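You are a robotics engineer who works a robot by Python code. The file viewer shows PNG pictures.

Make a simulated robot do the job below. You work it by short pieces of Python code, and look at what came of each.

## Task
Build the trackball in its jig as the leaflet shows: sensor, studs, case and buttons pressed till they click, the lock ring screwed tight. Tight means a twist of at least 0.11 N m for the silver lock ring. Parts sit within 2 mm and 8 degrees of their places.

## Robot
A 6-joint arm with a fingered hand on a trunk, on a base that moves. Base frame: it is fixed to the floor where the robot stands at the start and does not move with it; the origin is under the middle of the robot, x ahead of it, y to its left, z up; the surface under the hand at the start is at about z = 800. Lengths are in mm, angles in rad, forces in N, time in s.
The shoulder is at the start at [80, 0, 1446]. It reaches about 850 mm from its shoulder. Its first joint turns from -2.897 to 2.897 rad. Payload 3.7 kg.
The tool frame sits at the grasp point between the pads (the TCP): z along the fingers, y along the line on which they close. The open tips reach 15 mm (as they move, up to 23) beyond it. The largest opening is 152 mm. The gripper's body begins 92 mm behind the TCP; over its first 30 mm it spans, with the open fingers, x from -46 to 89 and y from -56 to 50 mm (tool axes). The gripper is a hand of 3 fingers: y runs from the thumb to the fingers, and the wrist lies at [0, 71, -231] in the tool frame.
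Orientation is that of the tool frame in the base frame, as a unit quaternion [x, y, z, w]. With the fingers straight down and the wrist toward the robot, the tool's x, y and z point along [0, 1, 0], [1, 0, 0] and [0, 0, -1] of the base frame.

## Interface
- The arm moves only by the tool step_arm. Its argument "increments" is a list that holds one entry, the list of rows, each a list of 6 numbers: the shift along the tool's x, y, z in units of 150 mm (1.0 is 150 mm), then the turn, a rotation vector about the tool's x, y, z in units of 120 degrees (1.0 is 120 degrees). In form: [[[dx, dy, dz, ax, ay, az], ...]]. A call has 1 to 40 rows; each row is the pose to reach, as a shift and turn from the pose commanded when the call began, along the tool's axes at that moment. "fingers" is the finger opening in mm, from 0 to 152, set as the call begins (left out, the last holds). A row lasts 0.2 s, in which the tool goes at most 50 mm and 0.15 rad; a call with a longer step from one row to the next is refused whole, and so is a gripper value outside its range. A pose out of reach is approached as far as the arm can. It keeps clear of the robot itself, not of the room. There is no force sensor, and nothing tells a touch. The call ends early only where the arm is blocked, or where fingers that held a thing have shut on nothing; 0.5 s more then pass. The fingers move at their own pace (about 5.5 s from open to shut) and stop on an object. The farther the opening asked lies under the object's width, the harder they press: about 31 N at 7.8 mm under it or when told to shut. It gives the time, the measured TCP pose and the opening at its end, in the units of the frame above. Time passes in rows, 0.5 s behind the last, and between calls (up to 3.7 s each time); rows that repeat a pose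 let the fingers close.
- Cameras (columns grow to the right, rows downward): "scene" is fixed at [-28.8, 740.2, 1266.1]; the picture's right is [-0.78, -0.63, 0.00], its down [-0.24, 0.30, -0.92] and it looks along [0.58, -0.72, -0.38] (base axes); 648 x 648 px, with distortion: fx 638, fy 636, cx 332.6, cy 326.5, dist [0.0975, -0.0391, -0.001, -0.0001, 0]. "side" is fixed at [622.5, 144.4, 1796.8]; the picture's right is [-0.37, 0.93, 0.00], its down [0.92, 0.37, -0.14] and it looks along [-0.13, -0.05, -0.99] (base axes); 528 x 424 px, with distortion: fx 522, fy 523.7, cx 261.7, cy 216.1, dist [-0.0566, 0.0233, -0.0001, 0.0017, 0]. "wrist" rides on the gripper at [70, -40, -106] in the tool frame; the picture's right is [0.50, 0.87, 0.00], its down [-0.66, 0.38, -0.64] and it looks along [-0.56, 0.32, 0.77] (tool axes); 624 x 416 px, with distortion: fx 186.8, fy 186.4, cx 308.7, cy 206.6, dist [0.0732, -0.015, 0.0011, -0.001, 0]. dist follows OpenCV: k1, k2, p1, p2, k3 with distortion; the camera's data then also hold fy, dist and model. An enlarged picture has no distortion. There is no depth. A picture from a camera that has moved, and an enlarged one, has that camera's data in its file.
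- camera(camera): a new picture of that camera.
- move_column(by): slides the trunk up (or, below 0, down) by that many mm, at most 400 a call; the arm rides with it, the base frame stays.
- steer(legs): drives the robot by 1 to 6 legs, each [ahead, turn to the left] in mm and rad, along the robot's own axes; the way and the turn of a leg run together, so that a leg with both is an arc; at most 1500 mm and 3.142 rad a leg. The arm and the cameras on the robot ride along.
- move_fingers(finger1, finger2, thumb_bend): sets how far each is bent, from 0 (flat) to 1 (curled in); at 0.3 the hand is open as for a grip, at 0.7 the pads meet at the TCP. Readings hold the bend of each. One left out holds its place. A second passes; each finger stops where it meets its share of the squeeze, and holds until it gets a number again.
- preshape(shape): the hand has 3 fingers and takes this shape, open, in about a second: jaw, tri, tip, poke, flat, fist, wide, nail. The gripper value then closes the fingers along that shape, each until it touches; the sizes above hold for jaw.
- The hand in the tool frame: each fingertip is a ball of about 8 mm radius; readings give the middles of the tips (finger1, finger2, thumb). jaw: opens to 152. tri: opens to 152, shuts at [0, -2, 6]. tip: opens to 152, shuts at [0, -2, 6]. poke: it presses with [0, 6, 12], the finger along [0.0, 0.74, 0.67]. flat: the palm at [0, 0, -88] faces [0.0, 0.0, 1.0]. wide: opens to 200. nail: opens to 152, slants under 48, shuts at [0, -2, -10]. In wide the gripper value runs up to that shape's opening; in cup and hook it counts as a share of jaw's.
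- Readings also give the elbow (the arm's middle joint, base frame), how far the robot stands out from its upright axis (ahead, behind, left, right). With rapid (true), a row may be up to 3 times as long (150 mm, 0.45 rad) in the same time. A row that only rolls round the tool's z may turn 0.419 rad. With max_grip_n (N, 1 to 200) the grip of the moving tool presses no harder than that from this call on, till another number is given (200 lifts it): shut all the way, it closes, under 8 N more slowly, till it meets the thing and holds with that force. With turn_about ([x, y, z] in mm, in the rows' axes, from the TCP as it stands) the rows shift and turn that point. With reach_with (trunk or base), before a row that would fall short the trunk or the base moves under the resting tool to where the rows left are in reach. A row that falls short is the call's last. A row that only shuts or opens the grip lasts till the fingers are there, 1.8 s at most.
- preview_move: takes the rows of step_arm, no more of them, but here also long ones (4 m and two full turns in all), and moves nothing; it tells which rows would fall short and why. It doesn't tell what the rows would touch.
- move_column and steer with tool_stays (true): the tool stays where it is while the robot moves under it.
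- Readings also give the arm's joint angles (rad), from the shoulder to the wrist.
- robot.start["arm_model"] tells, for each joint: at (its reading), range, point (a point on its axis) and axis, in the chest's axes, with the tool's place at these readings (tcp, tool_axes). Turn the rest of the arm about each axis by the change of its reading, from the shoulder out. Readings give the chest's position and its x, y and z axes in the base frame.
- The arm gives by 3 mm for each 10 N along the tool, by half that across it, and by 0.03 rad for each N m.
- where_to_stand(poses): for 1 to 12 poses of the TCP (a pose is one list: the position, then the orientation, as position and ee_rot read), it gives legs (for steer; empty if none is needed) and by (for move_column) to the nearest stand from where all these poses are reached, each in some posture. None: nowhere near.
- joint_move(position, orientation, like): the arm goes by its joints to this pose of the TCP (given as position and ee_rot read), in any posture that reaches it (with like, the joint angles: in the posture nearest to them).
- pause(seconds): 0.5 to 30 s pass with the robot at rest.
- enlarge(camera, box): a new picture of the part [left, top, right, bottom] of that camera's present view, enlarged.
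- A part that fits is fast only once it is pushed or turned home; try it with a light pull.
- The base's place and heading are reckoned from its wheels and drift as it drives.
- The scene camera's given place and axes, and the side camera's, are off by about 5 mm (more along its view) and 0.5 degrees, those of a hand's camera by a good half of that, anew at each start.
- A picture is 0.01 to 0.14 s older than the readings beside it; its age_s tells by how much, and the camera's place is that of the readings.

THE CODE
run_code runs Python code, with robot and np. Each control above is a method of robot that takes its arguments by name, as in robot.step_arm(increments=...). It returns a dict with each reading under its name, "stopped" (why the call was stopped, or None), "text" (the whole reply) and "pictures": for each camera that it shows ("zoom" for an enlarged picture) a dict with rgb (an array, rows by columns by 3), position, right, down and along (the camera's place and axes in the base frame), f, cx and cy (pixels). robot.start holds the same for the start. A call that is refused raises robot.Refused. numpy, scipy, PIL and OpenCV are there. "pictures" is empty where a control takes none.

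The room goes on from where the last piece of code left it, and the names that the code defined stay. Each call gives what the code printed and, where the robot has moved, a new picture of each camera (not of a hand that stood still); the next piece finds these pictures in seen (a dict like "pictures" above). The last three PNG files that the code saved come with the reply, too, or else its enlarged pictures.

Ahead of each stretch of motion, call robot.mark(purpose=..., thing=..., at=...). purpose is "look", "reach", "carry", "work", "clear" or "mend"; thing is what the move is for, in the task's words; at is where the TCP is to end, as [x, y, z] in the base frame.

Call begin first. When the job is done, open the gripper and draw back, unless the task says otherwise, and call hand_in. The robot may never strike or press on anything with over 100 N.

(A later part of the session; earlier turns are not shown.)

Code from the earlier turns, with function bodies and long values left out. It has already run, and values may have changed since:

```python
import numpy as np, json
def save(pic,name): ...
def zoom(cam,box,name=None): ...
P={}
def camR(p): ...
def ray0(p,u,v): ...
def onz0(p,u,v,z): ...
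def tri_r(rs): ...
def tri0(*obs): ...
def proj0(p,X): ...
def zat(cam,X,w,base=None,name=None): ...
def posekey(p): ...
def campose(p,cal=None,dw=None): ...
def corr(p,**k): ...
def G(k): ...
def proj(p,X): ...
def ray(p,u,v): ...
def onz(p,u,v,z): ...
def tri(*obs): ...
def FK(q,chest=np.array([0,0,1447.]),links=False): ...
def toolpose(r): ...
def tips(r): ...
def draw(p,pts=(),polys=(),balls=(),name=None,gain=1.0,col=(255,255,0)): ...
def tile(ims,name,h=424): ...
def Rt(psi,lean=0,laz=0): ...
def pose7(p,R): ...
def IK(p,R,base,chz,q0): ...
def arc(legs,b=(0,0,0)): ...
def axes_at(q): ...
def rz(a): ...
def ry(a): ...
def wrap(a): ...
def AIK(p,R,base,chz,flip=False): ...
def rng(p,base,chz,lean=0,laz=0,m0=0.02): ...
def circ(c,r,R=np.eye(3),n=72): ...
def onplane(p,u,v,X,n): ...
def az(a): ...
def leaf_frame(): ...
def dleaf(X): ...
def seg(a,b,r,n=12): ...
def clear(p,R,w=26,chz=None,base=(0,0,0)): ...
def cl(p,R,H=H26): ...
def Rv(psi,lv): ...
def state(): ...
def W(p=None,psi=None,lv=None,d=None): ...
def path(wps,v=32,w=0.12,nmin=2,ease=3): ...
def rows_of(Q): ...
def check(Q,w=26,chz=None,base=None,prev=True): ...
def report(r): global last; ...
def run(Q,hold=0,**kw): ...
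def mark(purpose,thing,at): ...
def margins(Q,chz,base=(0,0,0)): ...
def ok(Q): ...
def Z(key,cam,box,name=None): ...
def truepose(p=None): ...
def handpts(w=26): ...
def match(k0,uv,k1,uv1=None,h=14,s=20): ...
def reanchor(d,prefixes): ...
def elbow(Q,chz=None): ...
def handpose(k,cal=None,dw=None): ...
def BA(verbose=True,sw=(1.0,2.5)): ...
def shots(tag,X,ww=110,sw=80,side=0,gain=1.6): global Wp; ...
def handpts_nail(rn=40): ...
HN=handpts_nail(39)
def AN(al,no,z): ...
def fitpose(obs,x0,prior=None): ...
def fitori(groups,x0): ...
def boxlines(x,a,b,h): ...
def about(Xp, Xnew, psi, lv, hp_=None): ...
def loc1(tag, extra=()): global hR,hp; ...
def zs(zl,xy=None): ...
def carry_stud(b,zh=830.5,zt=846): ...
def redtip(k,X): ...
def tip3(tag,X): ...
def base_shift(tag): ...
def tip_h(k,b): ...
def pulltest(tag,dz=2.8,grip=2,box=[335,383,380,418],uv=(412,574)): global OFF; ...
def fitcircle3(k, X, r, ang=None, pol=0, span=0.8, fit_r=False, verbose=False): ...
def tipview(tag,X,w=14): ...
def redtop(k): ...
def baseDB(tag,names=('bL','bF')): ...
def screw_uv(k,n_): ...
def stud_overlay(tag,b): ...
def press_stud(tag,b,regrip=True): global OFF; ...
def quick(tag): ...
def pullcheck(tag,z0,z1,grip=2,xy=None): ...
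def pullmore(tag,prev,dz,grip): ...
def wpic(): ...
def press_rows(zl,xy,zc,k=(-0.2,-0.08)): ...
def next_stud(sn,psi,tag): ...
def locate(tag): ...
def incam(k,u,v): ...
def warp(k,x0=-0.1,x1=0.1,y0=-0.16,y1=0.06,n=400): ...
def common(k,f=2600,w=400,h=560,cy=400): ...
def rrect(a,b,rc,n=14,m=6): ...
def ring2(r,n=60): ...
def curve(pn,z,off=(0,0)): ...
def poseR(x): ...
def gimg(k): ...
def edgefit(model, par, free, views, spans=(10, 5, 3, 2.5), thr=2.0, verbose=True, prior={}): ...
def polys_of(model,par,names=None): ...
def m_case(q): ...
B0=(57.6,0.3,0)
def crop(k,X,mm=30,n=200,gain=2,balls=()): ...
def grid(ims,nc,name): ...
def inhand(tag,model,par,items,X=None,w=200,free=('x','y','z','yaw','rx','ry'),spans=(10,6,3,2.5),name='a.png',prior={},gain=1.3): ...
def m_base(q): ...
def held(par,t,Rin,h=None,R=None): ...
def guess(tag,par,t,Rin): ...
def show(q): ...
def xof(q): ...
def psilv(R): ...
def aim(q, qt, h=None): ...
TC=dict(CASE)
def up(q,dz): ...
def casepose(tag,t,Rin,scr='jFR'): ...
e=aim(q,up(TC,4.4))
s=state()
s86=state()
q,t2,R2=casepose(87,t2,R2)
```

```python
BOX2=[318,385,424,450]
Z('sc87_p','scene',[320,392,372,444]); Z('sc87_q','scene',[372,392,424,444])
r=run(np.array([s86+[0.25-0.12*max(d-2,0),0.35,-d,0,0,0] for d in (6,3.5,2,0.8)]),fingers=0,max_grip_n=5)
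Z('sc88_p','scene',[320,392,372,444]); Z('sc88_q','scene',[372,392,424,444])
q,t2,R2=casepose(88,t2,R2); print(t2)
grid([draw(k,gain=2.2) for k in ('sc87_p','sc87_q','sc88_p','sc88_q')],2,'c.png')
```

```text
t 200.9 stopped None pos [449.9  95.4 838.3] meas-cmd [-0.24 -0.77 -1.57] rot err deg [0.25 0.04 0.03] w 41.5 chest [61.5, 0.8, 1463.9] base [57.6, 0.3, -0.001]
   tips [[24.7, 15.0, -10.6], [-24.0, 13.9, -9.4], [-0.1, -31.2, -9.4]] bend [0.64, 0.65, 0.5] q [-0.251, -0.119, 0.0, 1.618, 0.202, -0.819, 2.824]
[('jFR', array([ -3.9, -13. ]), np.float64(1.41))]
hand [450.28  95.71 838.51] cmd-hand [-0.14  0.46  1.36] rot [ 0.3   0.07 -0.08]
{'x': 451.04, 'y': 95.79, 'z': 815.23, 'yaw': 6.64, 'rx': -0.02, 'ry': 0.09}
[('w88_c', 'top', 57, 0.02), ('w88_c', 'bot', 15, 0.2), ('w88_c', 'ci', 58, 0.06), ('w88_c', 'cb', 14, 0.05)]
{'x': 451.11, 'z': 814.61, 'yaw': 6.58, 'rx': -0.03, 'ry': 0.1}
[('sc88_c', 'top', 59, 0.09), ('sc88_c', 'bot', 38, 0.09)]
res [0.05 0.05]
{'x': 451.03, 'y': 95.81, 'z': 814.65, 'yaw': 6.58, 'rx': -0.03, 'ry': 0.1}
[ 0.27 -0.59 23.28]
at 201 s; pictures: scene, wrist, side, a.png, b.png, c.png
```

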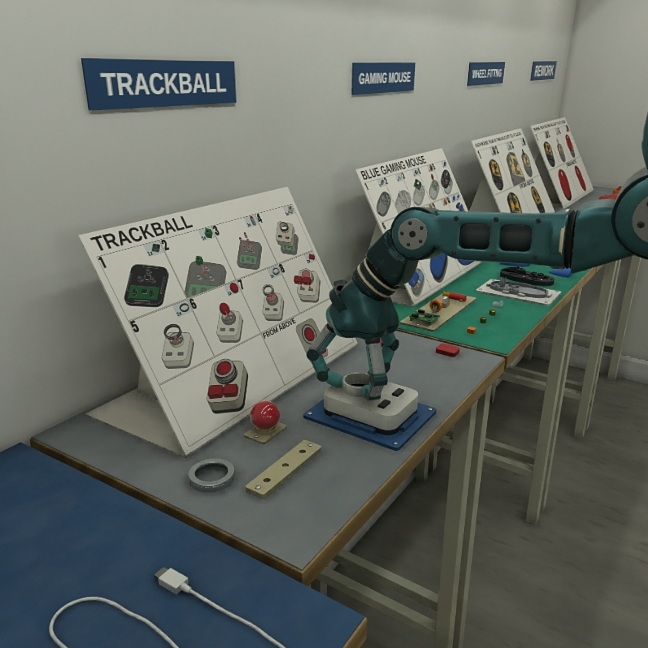

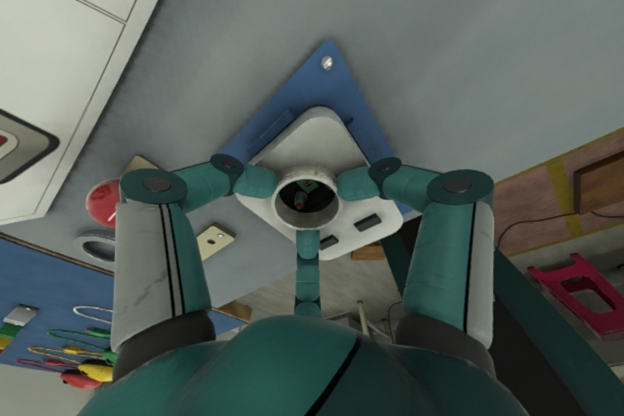

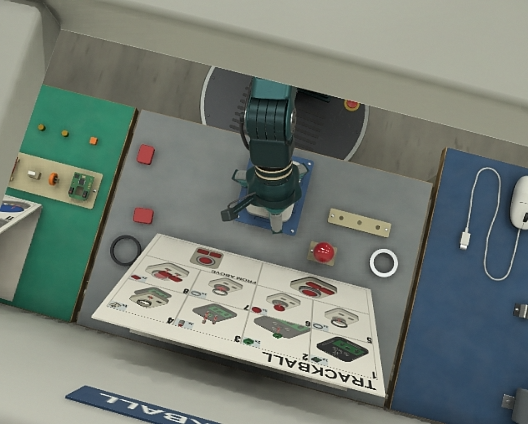

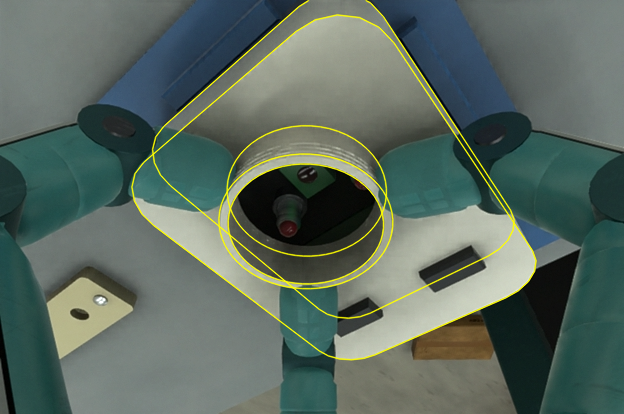

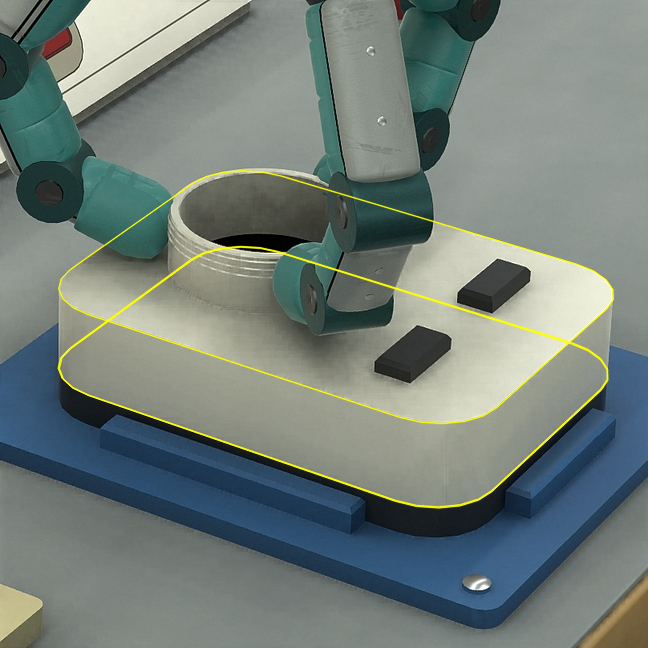

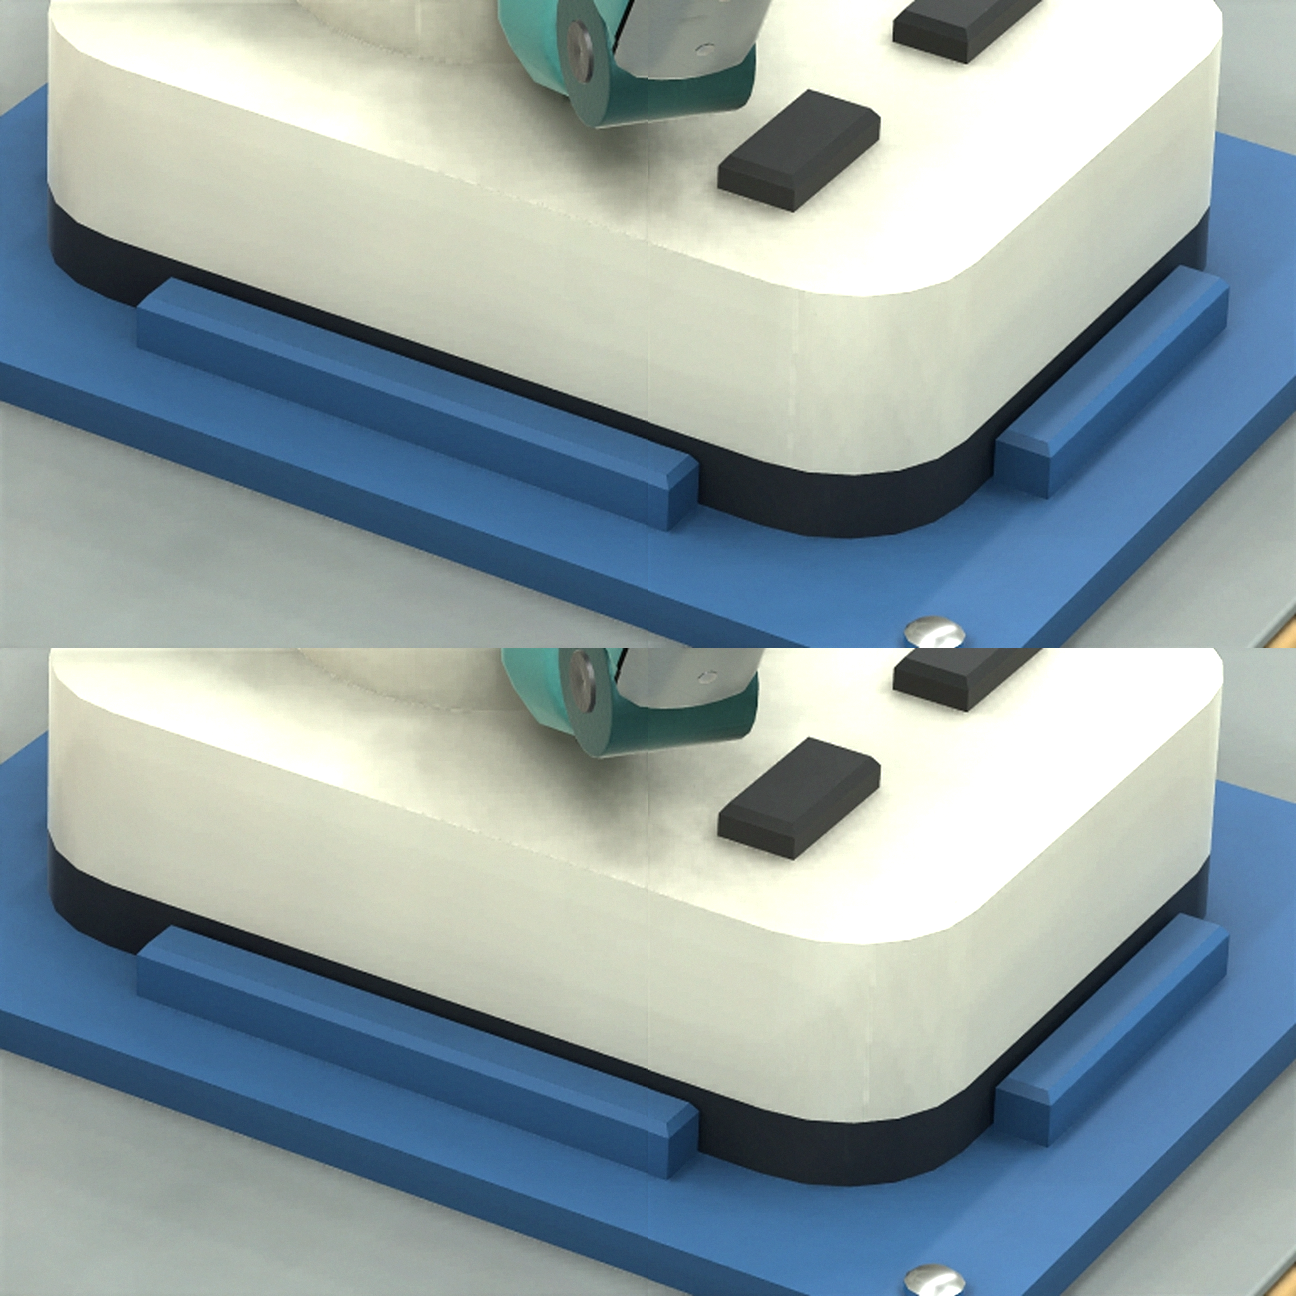

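```python
s=state(); r=run(np.array([s+[0,0,0.7,0,0,0],s+[0,0,1.4,0,0,0]]))
Z('sc89_p','scene',[320,392,372,444]); Z('sc89_q','scene',[372,392,424,444])
q,t2,R2=casepose(89,t2,R2); print(t2)
grid([draw(k,gain=2.2) for k in ('sc88_p','sc88_q','sc89_p','sc89_q')],2,'c.png')
```

```text
t 201.8 stopped None pos [449.8  95.4 838.8] meas-cmd [-0.34 -0.77 -2.47] rot err deg [ 0.29 -0.12 -0.12] w 41.6 chest [61.4, 0.8, 1464.0] base [57.6, 0.3, -0.001]
   tips [[24.7, 15.0, -10.6], [-24.0, 13.9, -9.4], [-0.1, -31.2, -9.4]] bend [0.64, 0.65, 0.5] q [-0.251, -0.12, 0.0, 1.62, 0.202, -0.817, 2.824]
[('jFR', array([ -4.8, -12.6]), np.float64(1.4))]
hand [450.19  95.75 838.97] cmd-hand [-0.05  0.42  2.31] rot [ 0.31  0.   -0.08]
{'x': 451.12, 'y': 95.82, 'z': 815.55, 'yaw': 6.71, 'rx': -0.07, 'ry': -0.07}
[('w89_c', 'top', 57, 0.03), ('w89_c', 'bot', 16, 0.25), ('w89_c', 'ci', 58, 0.08), ('w89_c', 'cb', 19, 0.09)]
{'x': 451.19, 'z': 814.9, 'yaw': 6.58, 'rx': -0.13, 'ry': -0.08}
[('sc89_c', 'top', 60, 0.09), ('sc89_c', 'bot', 38, 0.08)]
res [0.06 0.06]
{'x': 451.11, 'y': 95.84, 'z': 814.94, 'yaw': 6.58, 'rx': -0.13, 'ry': -0.08}
[ 0.36 -0.7  23.42]
at 202 s; pictures: scene, wrist, side, a.png, b.png, c.png
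```

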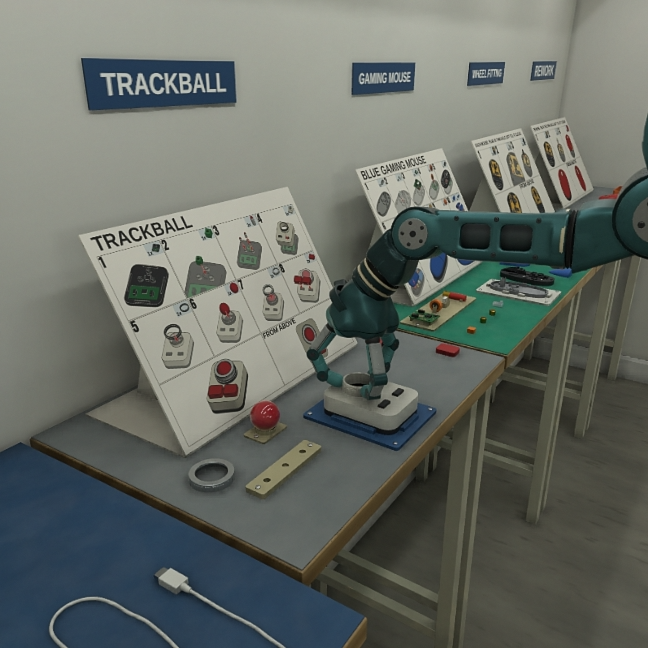

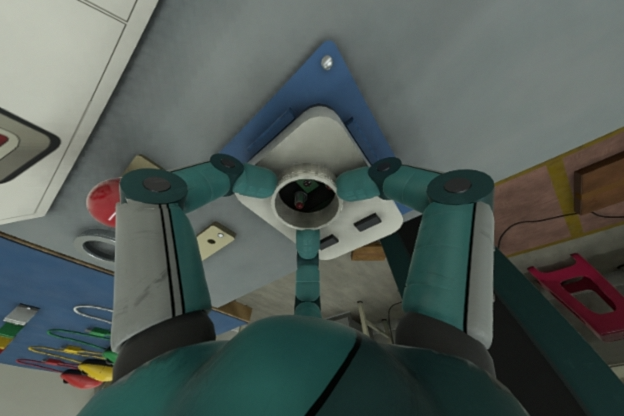

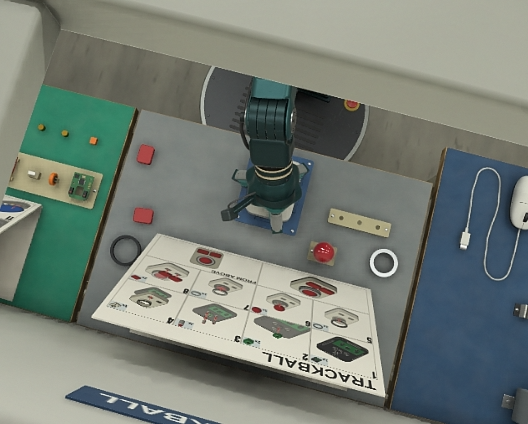

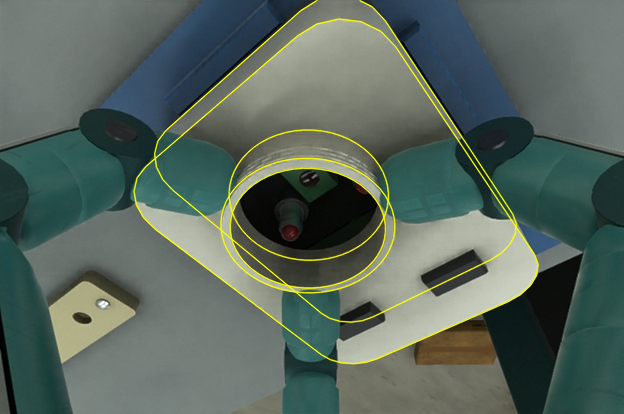

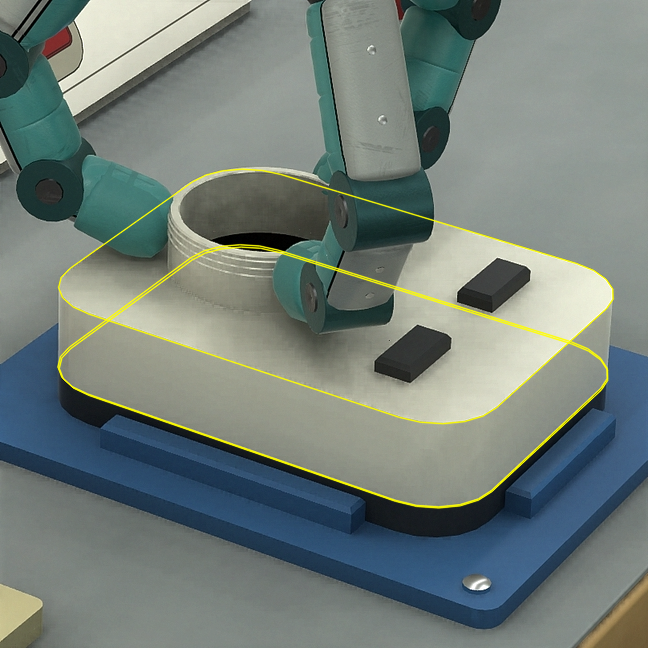

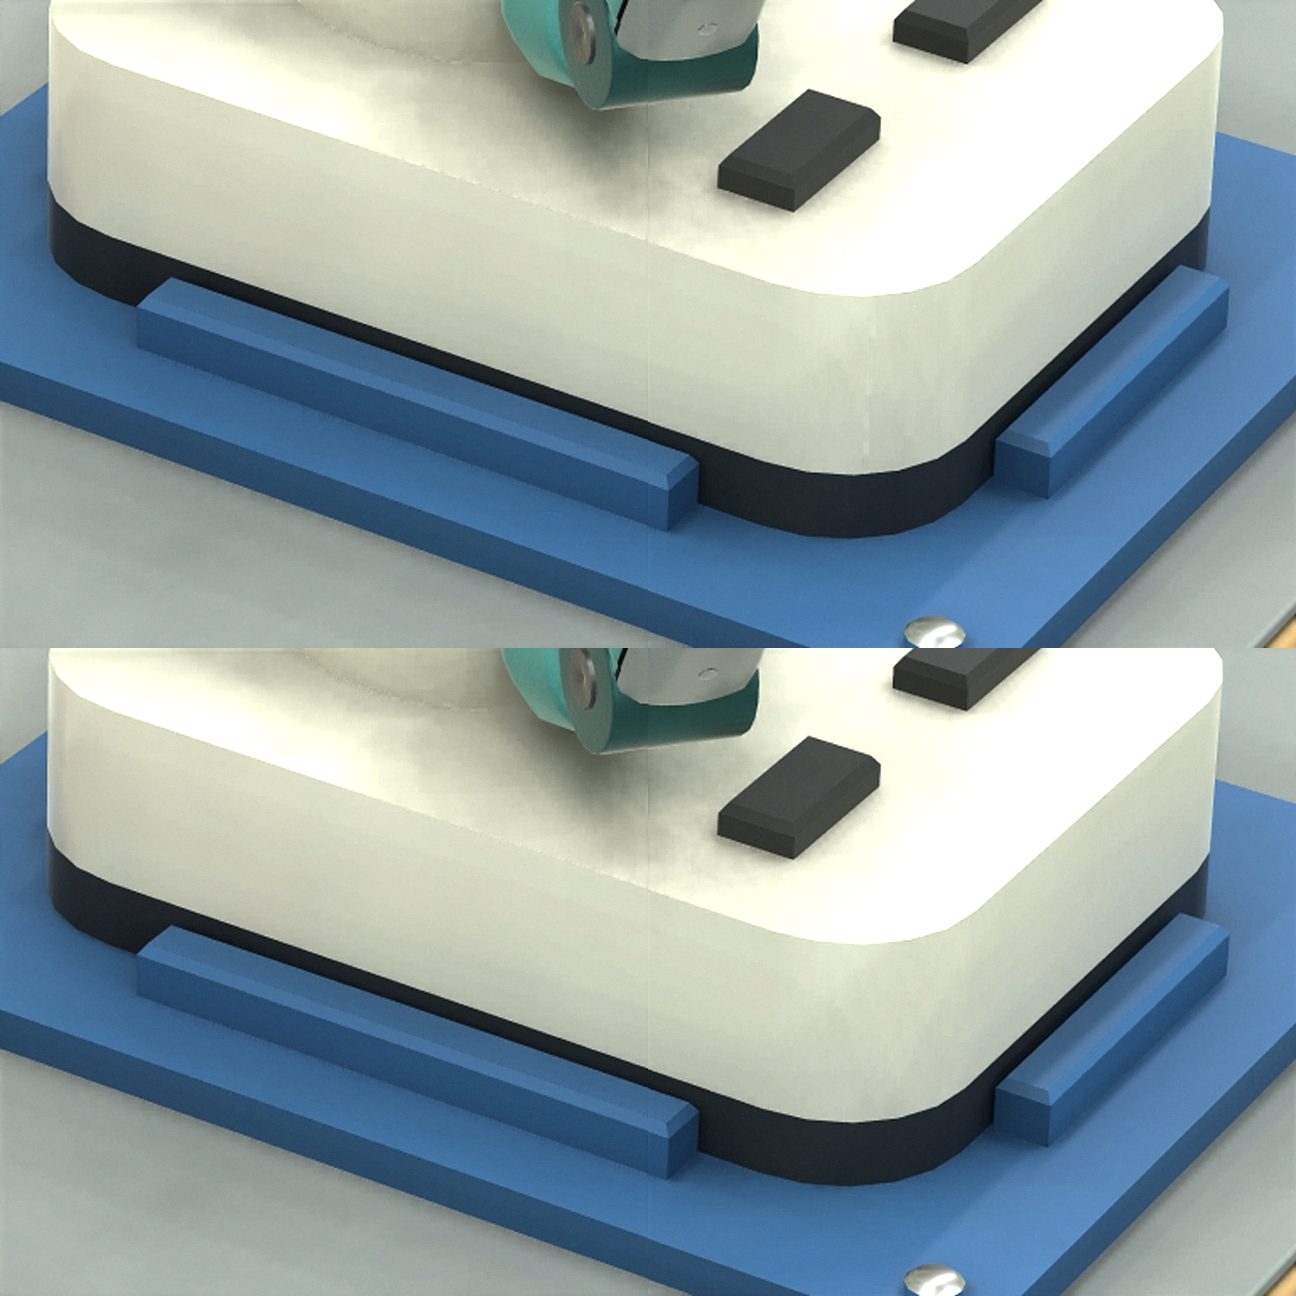

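```python
def edgev(k,u,v,h=8,w=6):
    g=np.sqrt(P[k]['rgb'][v-h:v+h+1,u-w:u+w+1].astype(float)).mean(1); d=np.linalg.norm(np.diff(g,axis=0),axis=1); d=np.clip(d-0.25*d.max(),0,None); return v-h+0.5+(d*np.arange(len(d))).sum()/d.sum()
for k in ('sc87_p','sc88_p','sc89_p'): print(k,[round(edgev(k,*uv),2) for uv in ((100,293),(120,301),(100,231),(200,264),(400,335))])
```

```text
sc87_p [np.float64(293.8), np.float64(302.08), np.float64(232.83), np.float64(268.37), np.float64(336.47)]
sc88_p [np.float64(293.47), np.float64(301.55), np.float64(231.54), np.float64(267.19), np.float64(335.74)]
sc89_p [np.float64(292.56), np.float64(300.6), np.float64(229.72), np.float64(265.54), np.float64(334.7)]
at 202 s; pictures: none, as the robot has not moved
```

```python
s=state(); r=run(np.array([s+[0,0,0.8,0,0,0]]))
Z('sc90_p','scene',[320,392,372,444]); Z('sc90_q','scene',[372,392,424,444])
q,t2,R2=casepose(90,t2,R2); print(t2)
for k in ('sc87_p','sc88_p','sc89_p','sc90_p'): print(k,[round(edgev(k,*uv,h=12),2) for uv in ((100,289),(120,297),(100,227),(200,262),(400,331))])
grid([draw(k,gain=2.2) for k in ('sc88_p','sc90_p')],2,'c.png')
```

```text
t 202.5 stopped None pos [449.   96.5 838.7] meas-cmd [-1.14  0.33 -3.37] rot err deg [ 0.29 -0.12 -0.12] w 41.6 chest [61.4, 0.8, 1464.0] base [57.6, 0.3, -0.001]
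   tips [[24.7, 15.0, -10.6], [-24.0, 13.9, -9.4], [-0.1, -31.2, -9.4]] bend [0.64, 0.65, 0.5] q [-0.251, -0.12, 0.0, 1.627, 0.201, -0.822, 2.826]
[('jFR', array([ -7.5, -13.8]), np.float64(1.39))]
hand [450.04  95.77 839.5 ] cmd-hand [0.1  0.4  2.57] rot [ 0.29  0.03 -0.05]
{'x': 451.08, 'y': 95.7, 'z': 816.11, 'yaw': 6.79, 'rx': -0.22, 'ry': -0.18}
[('w90_c', 'top', 56, 0.02), ('w90_c', 'bot', 16, 0.18), ('w90_c', 'ci', 58, 0.06), ('w90_c', 'cb', 15, 0.02)]
{'x': 451.21, 'z': 816.3, 'yaw': 6.74, 'rx': -0.16, 'ry': -0.2}
[('sc90_c', 'top', 62, 0.06), ('sc90_c', 'bot', 38, 0.11)]
res [0.04 0.04]
{'x': 451.13, 'y': 95.73, 'z': 816.35, 'yaw': 6.74, 'rx': -0.16, 'ry': -0.2}
[ 0.53 -0.75 23.39]
sc87_p [np.float64(293.8), np.float64(302.08), np.float64(232.83), np.float64(268.37), np.float64(336.47)]
sc88_p [np.float64(293.47), np.float64(301.55), np.float64(231.54), np.float64(267.19), np.float64(335.74)]
sc89_p [np.float64(292.56), np.float64(300.6), np.float64(229.72), np.float64(265.54), np.float64(334.7)]
sc90_p [np.float64(288.17), np.float64(294.89), np.float64(218.57), np.float64(254.52), np.float64(323.58)]
at 202 s; pictures: scene, wrist, side, a.png, b.png, c.png
```

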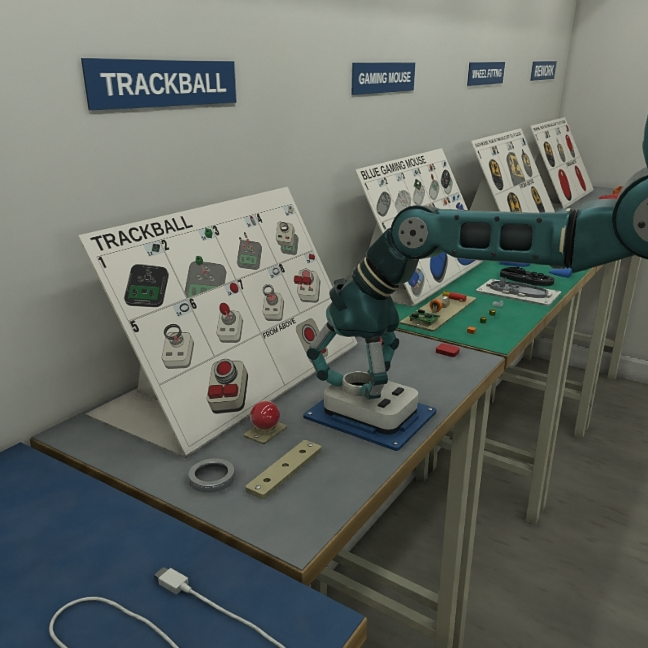

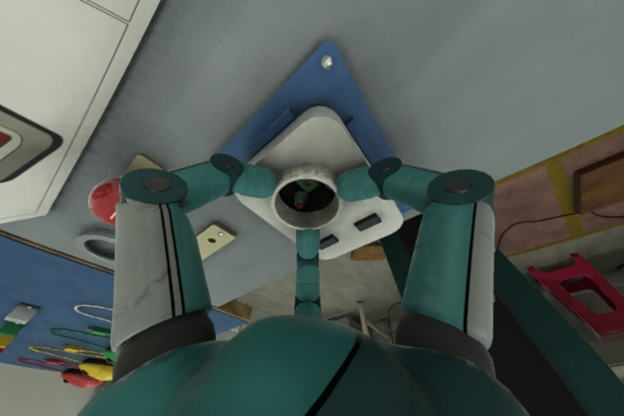

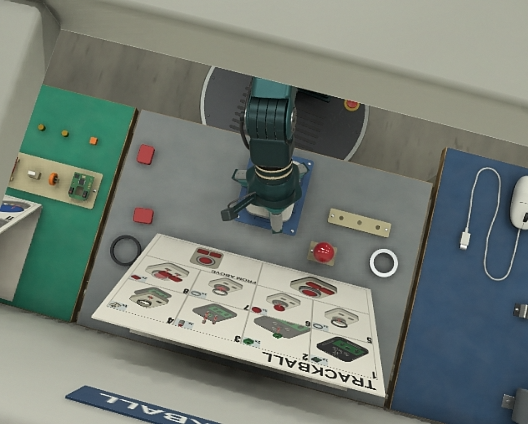

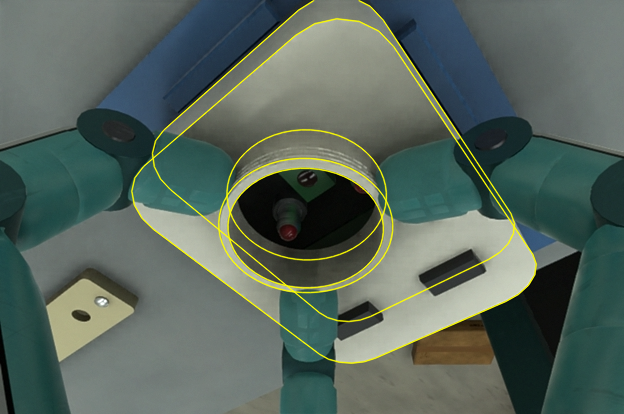

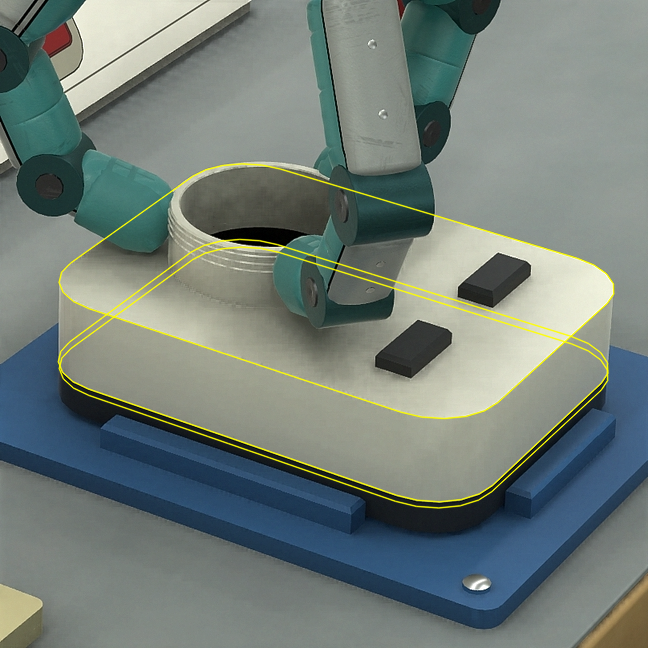

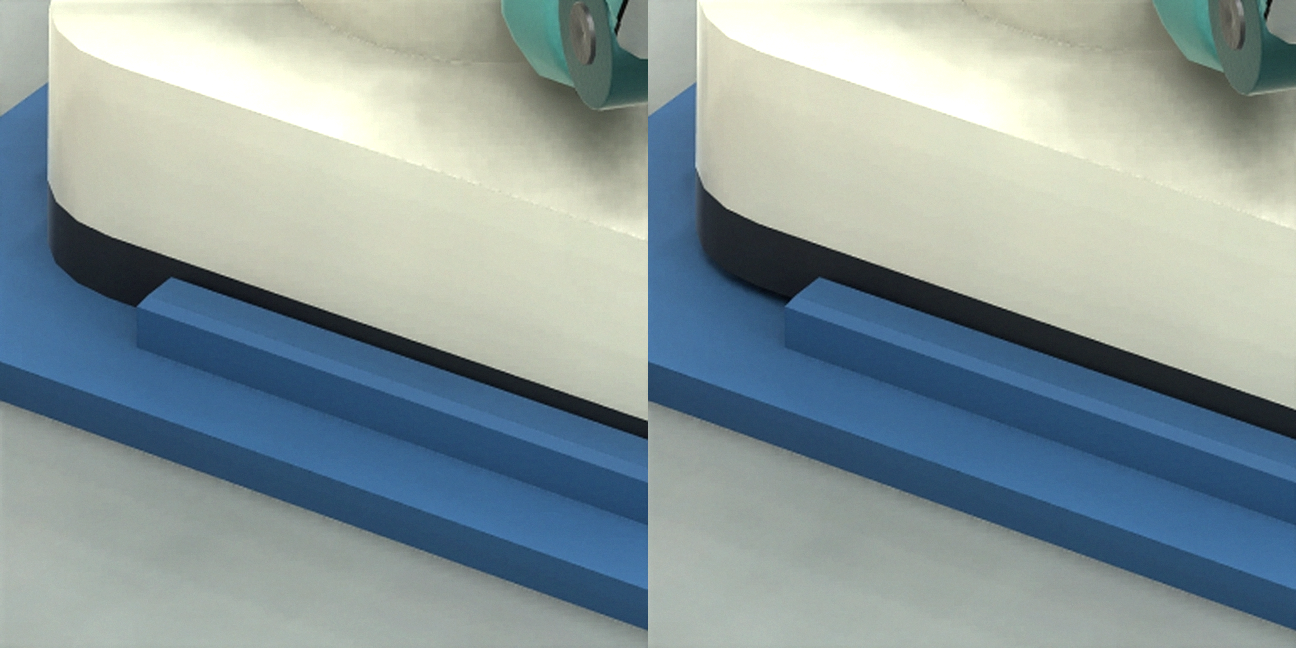

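```python
P['si90_br']=zat('side',[640,-115,805],90); P['sc90_br']=zat('scene',[648,-123,805],60)
draw('si90_br',name='a.png',gain=1.8); draw('sc1_bf',name='b.png',gain=2); Z('sc90_leaf','scene',[150,250,330,430]); draw('sc90_leaf',name='c.png',gain=1.3)
print([k for k in P if 'br' in k or 'ring' in k or 'ball' in k or '_b' in k and k[2]=='1'])
```

```text
['si1_bn', 'si1_bf', 'si1_br', 'si1_ring', 'si1_ball', 'sc1_bf', 'sc1_bn', 'sc1_ring', 'sc1_ball', 'si90_br', 'sc90_br']
at 202 s; pictures: a.png, b.png, c.png
```

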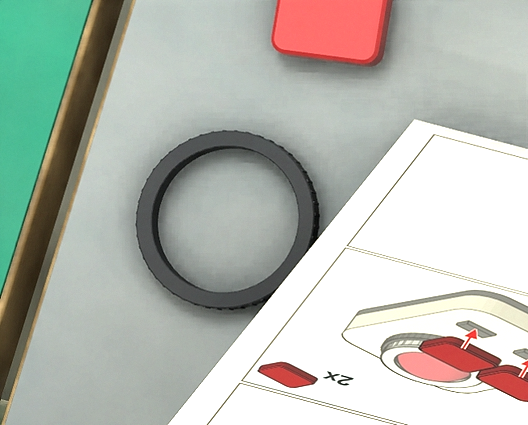

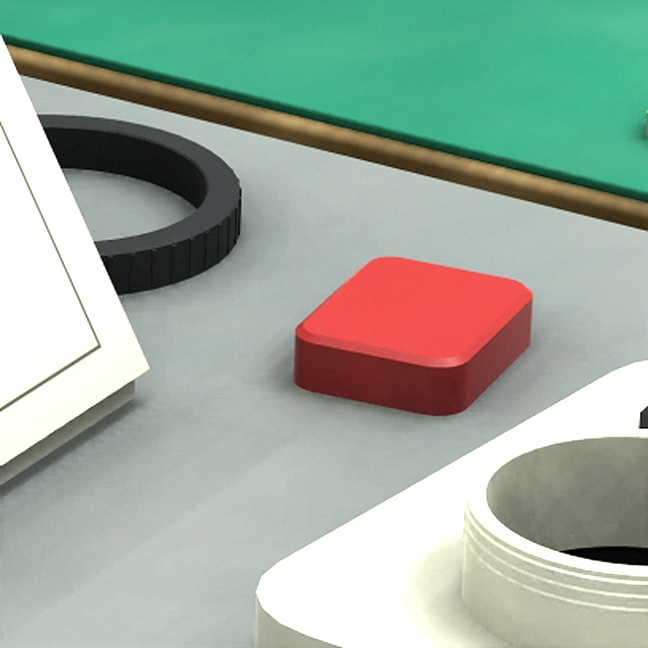

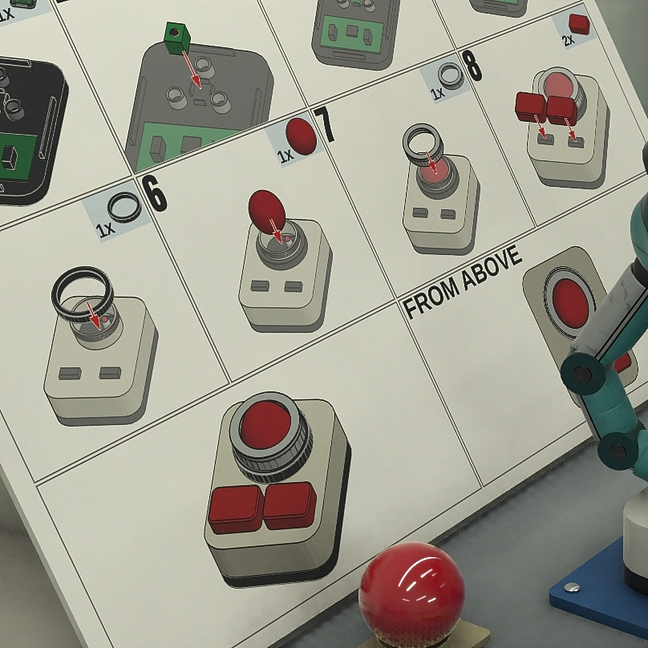

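```python
def m_ring(q): return dict(to=curve(ring2(q['ro']),q['h']),ti=curve(ring2(q['ri']),q['h']),bo=curve(ring2(q['ro']),0),bi=curve(ring2(q.get('rb',q['ri'])),0))
X=onz('si90_br',225,219,809.5); print(X)
BR=dict(x=X[0],y=X[1],z=801.7,yaw=0,rx=0,ry=0,ro=29,ri=24,h=7.8)
BR=edgefit(m_ring,BR,['x','y','ro','ri','h'],{'si90_br':[('to',-1),('ti',1),('bi',-1)],'sc1_bf':[('to',-1,lambda uv:uv[:,0]>110),('ti',1,lambda uv:uv[:,0]>110),('bo',1,lambda uv:uv[:,0]>135),('bi',-1,lambda uv:uv[:,0]>80)]},spans=(6,4,3))
draw('si90_br',polys=polys_of(m_ring,BR),name='a.png',gain=1.8); draw('sc1_bf',polys=polys_of(m_ring,BR),name='b.png',gain=2)
o,E,S=leaf_frame(); print(o,E,S); print((np.array(xof(BR)[:3])-o)@E)
c8=np.array([[i,j,k] for i in (0,1) for j in (0,1) for k in (0,1)]); L=[np.linspace(o+E@(S*a),o+E@(S*b),20) for a in c8 for b in c8 if np.abs(a-b).sum()==1]
draw('w83_f',polys=[l for l in L if np.all(l[:,1]<0)]+polys_of(m_ring,BR),name='c.png',gain=1.5)
print(len(HN)); print(HN[730:].round(0).tolist())
```

```text
[ 643.91 -127.44  809.5 ]
{'x': 643.93, 'y': -127.87, 'ro': 29.39, 'ri': 23.91, 'h': 6.34}
[('si90_br', 'to', 27, 0.06), ('si90_br', 'ti', 23, 0.02), ('si90_br', 'bi', 25, 0.03), ('sc1_bf', 'to', 10, 0.19), ('sc1_bf', 'ti', 9, 0.11), ('sc1_bf', 'bo', 4, 0.32)]
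[540.97 332.94 807.24] [[ 0.5   0.12  0.86]
 [ 0.06 -0.99  0.1 ]
 [ 0.87  0.   -0.5 ]] [299.15 417.     7.  ]
[ 19.73 469.72  44.38]
code11:11: RuntimeWarning: invalid value encountered in cast
  cv2.polylines(im,[np.round(proj(p,L)*16).astype(np.int32)],False,col,1,cv2.LINE_AA,4)
739
[[-0.0, 47.0, -203.0, 39.0], [-0.0, 51.0, -207.0, 39.0], [-0.0, 54.0, -211.0, 39.0], [-0.0, 57.0, -215.0, 39.0], [-0.0, 61.0, -219.0, 39.0], [-0.0, 64.0, -223.0, 39.0], [-0.0, 67.0, -227.0, 39.0], [-0.0, 71.0, -231.0, 39.0], [-0.0, 71.0, -231.0, 48.0]]
at 202 s; pictures: a.png, b.png, c.png
```

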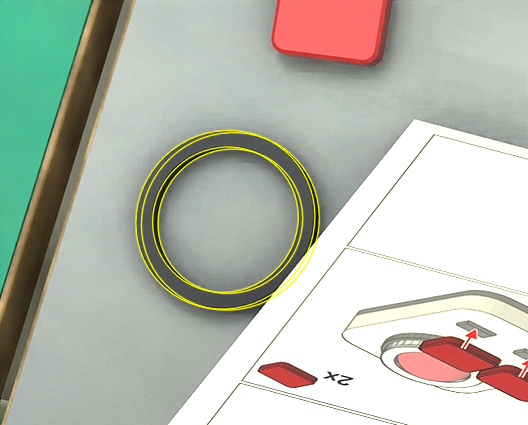

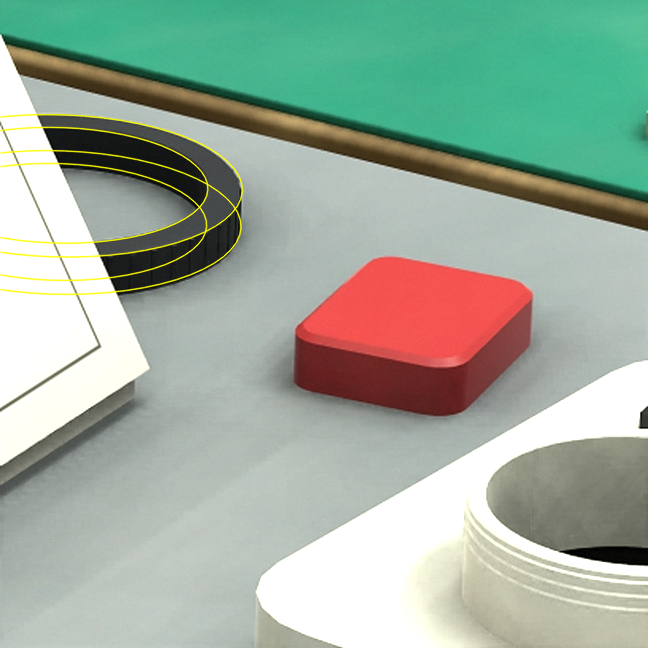

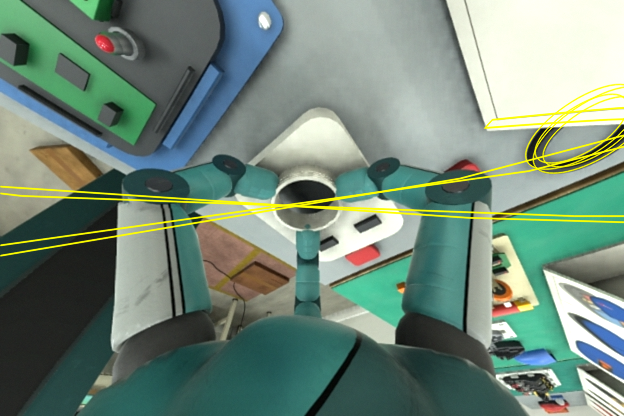

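```python
edge=np.linspace(o+E@[0,417,0],o+E@[299,417,0],30); edge2=edge+E[:,2]*7
draw('si90_br',polys=[edge[:14]],name='a.png',gain=1.2,col=(255,0,0))
draw('w0_case',polys=[edge[:10]],name='b.png',col=(255,0,0))
XR=np.array([BR['x'],BR['y'],815.3]); nL=az(96.75)
for w in (68,76):
  H=handpts(w)
  for ps in (-133,-143,-153):
    print(w,ps,[(round(cl(XR-nL*d,Rv(ps,[0,0]),H)[0],1),cl(XR-nL*d,Rv(ps,[0,0]),H)[1]) for d in (0,4)])
for chz in (1464,1440,1420,1400,1380):
    print(chz,[round(AIK(np.r_[XR[:2],z],Rv(-143.25,[0,0]),B0,chz)[1],2) for z in (813,880)],[round(AIK([451,96,z],Rv(-143.25,[0,0]),B0,chz)[1],2) for z in (850,890)],[round(AIK([510.5,223.8,835],Rv(ps,[0,0]),B0,chz)[1],2) for ps in (-143,-113)])
```

```text
68 -133 [(np.float64(3.6), array([-30., -35., -92.])), (np.float64(7.5), array([-30., -35., -92.]))]
68 -143 [(np.float64(3.6), array([-35., -30., -92.])), (np.float64(7.5), array([-35., -30., -92.]))]
68 -153 [(np.float64(3.6), array([-40., -23., -92.])), (np.float64(7.5), array([-40., -23., -92.]))]
76 -133 [(np.float64(3.6), array([-30., -35., -92.])), (np.float64(7.5), array([-30., -35., -92.]))]
76 -143 [(np.float64(3.6), array([-35., -30., -92.])), (np.float64(7.5), array([-35., -30., -92.]))]
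76 -153 [(np.float64(3.6), array([-40., -23., -92.])), (np.float64(7.5), array([-40., -23., -92.]))]
1464 [np.float64(-0.32), np.float64(0.1)] [np.float64(0.42), np.float64(0.36)] [np.float64(0.05), np.float64(0.57)]
1440 [np.float64(-0.16), np.float64(0.24)] [np.float64(0.38), np.float64(0.33)] [np.float64(0.03), np.float64(0.74)]
1420 [np.float64(-0.04), np.float64(0.35)] [np.float64(0.35), np.float64(0.3)] [np.float64(0.02), np.float64(0.73)]
1400 [np.float64(0.09), np.float64(0.46)] [np.float64(0.33), np.float64(0.28)] [np.float64(0.01), np.float64(0.68)]
1380 [np.float64(0.2), np.float64(0.56)] [np.float64(0.3), np.float64(0.26)] [np.float64(0.0), np.float64(0.65)]
at 202 s; pictures: a.png, b.png
```

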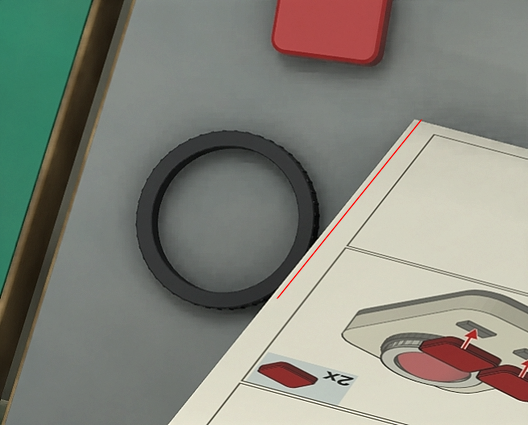

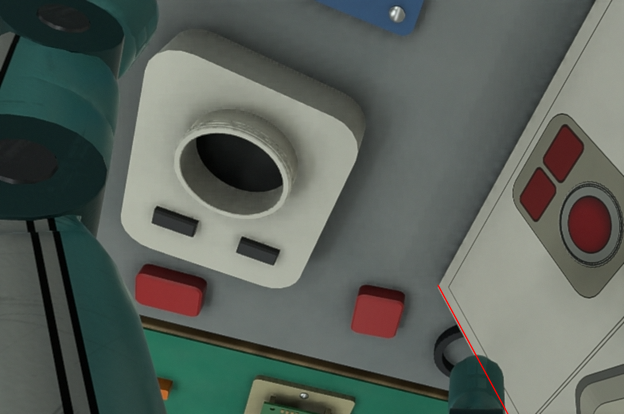

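```python
_lf=leaf_frame(); LF_=(_lf[0],_lf[1],np.array([_lf[2][0],419.2,7.]))
def leaf_frame(): return LF_
mark('clear','case',[452,92,885])
s=state(); r=run(np.array([s+[0,0,-1.3,0,0,0],s+[0,0,-2.6,0,0,0]]))
s=state(); r=run(np.array([s+[0,0,d,0,0,0] for d in (0.3,2,7,17)]+[s+[1,-2,32,1,0,0],s+[4,-7,46,2,0,0]]),fingers=52)
q90=edgefit(m_case,TC,['x','y','z','yaw'],{k:[('top',0),('bot',1),('ci',0)] for k in [P.setdefault('sc91_c',zat('scene',[432,94,826],110)) and 'sc91_c']},spans=(5,3,2.5),prior=dict(z=3))
r=robot.preshape(shape='tri'); report(r)
OFF=np.array([0,0.3,2.0])
Q=path([W([530,-95,922],-146,[0,0]),W(np.r_[(XR-16*nL)[:2],925],-143.25,[0,0])],v=26)
print(len(Q),margins(Q,1464,B0).round(2),ok(Q)); print([round(cl(q_[:3],Rv(q_[3],q_[4:]),handpts(max(70,152-5.3*i)))[0]) for i,q_ in enumerate(Q)])
```

```text
t 203.4 stopped None pos [450.1  95.6 836.9] meas-cmd [-0.04 -0.57 -2.57] rot err deg [ 0.23 -0.22 -0.12] w 41.6 chest [61.0, 0.7, 1464.0] base [57.6, 0.3, -0.001]
   tips [[24.7, 15.0, -10.6], [-24.0, 13.9, -9.4], [-0.1, -31.2, -9.4]] bend [0.64, 0.65, 0.5] q [-0.251, -0.119, 0.0, 1.614, 0.204, -0.813, 2.82]
t 205.7 stopped None pos [453.4  87.4 882.1] meas-cmd [-0.74 -1.77 -3.37] rot err deg [ 0.24 -0.22 -0.12] w 52.0 chest [61.3, 0.6, 1464.0] base [57.6, 0.3, -0.001]
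   tips [[30.3, 17.4, -6.7], [-29.6, 17.8, -7.2], [-0.9, -33.8, -7.1]] bend [0.6, 0.6, 0.46] q [-0.208, -0.127, 0.0, 1.798, 0.234, -0.995, 2.775]
{'x': 451.45, 'y': 95.39, 'z': 814.5, 'yaw': 6.85}
[('sc91_c', 'top', 77, 0.09), ('sc91_c', 'bot', 38, 0.11), ('sc91_c', 'ci', 60, 0.09)]
t 206.6 stopped None pos [453.3  87.7 882.4] meas-cmd [-0.84 -1.47 -3.07] rot err deg [ 0.24 -0.22 -0.12] w 144.5 chest [61.3, 0.8, 1464.0] base [57.6, 0.3, -0.001]
   tips [[73.5, 41.9, 7.2], [-72.7, 41.8, 5.4], [-0.4, -83.2, 6.9]] bend [0.3, 0.3, 0.32] q [-0.209, -0.127, 0.0, 1.798, 0.232, -0.997, 2.777]
15 [0.26 0.33 0.44 0.53 0.61 0.68 0.68 0.65 0.64 0.64 0.66 0.7  0.5  0.36 0.29] True
[58, 62, 65, 66, 67, 66, 63, 57, 48, 35, 22, 17, 18, 19, 21]
at 207 s; pictures: scene, wrist, side, 950_zoom.png
```

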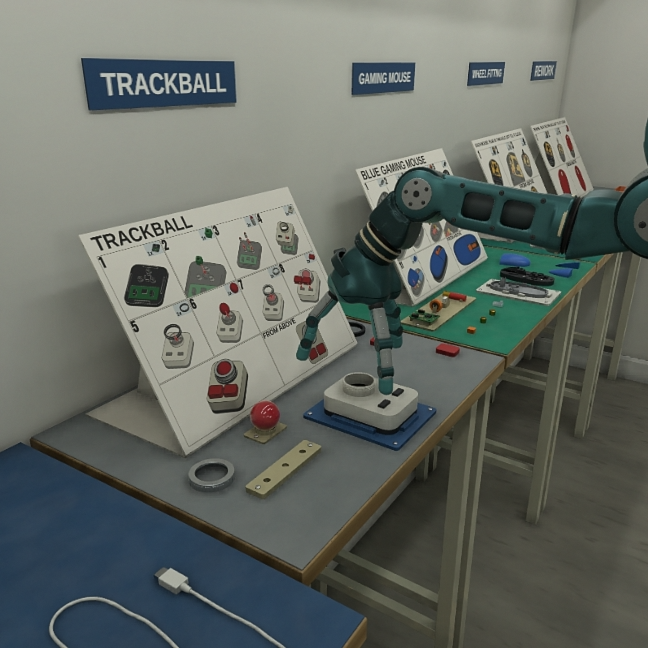

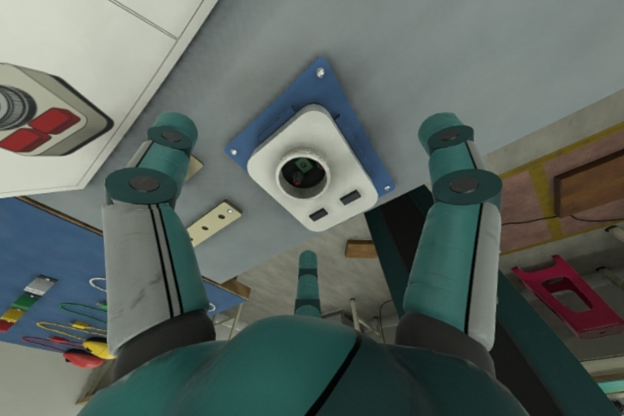

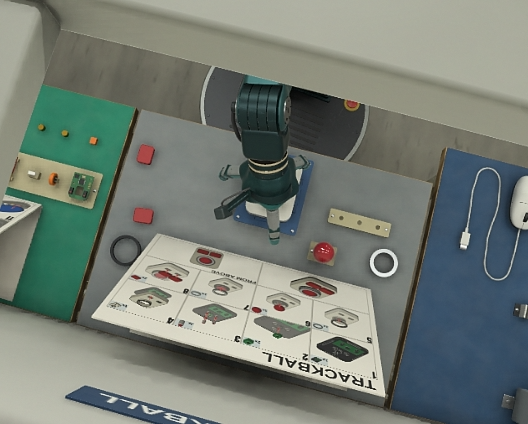

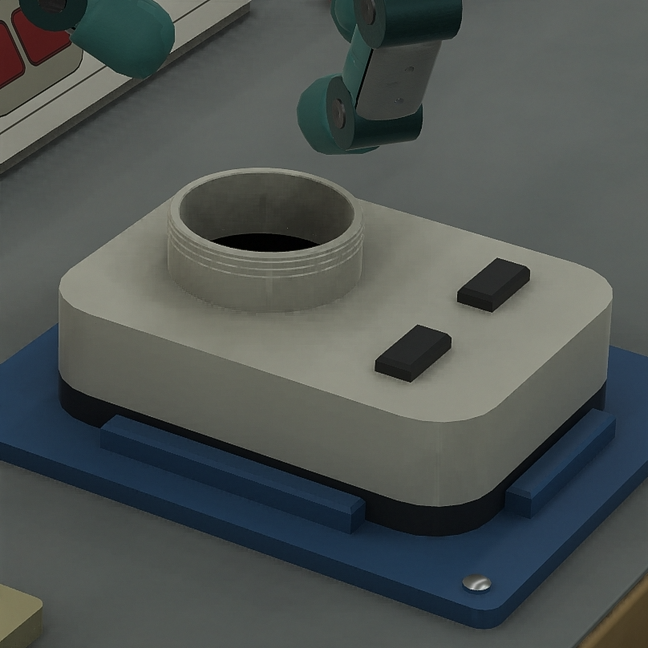

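```python
USE=['jFL','jFR','jNR']; P['w91_f']=wpic(); loc1(91); P['w91_c']=zat('wrist',[445,95,835],180,P['w91_f'])
TC=edgefit(m_case,TC,['x','y','z','yaw'],{'sc91_c':[('top',0),('bot',1),('ci',0)],'w91_c':[('top',0),('ci',0)]},spans=(5,3,2.5))
mark('reach','black ring',XR)
Q=path([W([520,-105,922],-146,[0,0]),W(np.r_[(XR-18*nL)[:2],925],-143.25,[0,0])],v=25)
print([round(cl(q_[:3],Rv(q_[3],q_[4:]),handpts(max(70,152-4.6*i)))[0]) for i,q_ in enumerate(Q)])
r=run(Q,fingers=70)
Z('si92_h','side',[70,190,190,286]); draw('si92_h',name='a.png',gain=1.5);
```

```text
[('jFL', array([5.6, 2.5]), np.float64(1.41)), ('jFR', array([4.7, 6.3]), np.float64(1.39)), ('jNR', array([2. , 2.7]), np.float64(1.37))]
hand [454.61  88.17 883.25] cmd-hand [-0.47  1.01  2.23] rot [ 0.32 -0.28 -0.28]
{'x': 451.23, 'y': 95.7, 'z': 814.67, 'yaw': 6.81}
[('sc91_c', 'top', 77, 0.13), ('sc91_c', 'bot', 38, 0.04), ('sc91_c', 'ci', 60, 0.09), ('w91_c', 'top', 75, 0.07), ('w91_c', 'ci', 60, 0.1)]
[59, 63, 67, 70, 72, 73, 72, 68, 62, 51, 37, 25, 21, 21, 21, 23]
t 210.5 stopped None pos [ 646.1 -146.2  922.6] meas-cmd [ 0.05 -0.45 -2.4 ] rot err deg [0.05 0.1  0.12] w 71.0 chest [61.3, 0.6, 1464.0] base [57.6, 0.3, -0.001]
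   tips [[38.7, 22.4, 6.3], [-37.3, 21.6, 5.8], [0.1, -43.7, 6.3]] bend [0.51, 0.52, 0.51] q [0.398, 0.628, 0.0, 0.864, 0.644, -1.178, 1.946]
at 210 s; pictures: scene, wrist, side, a.png
```

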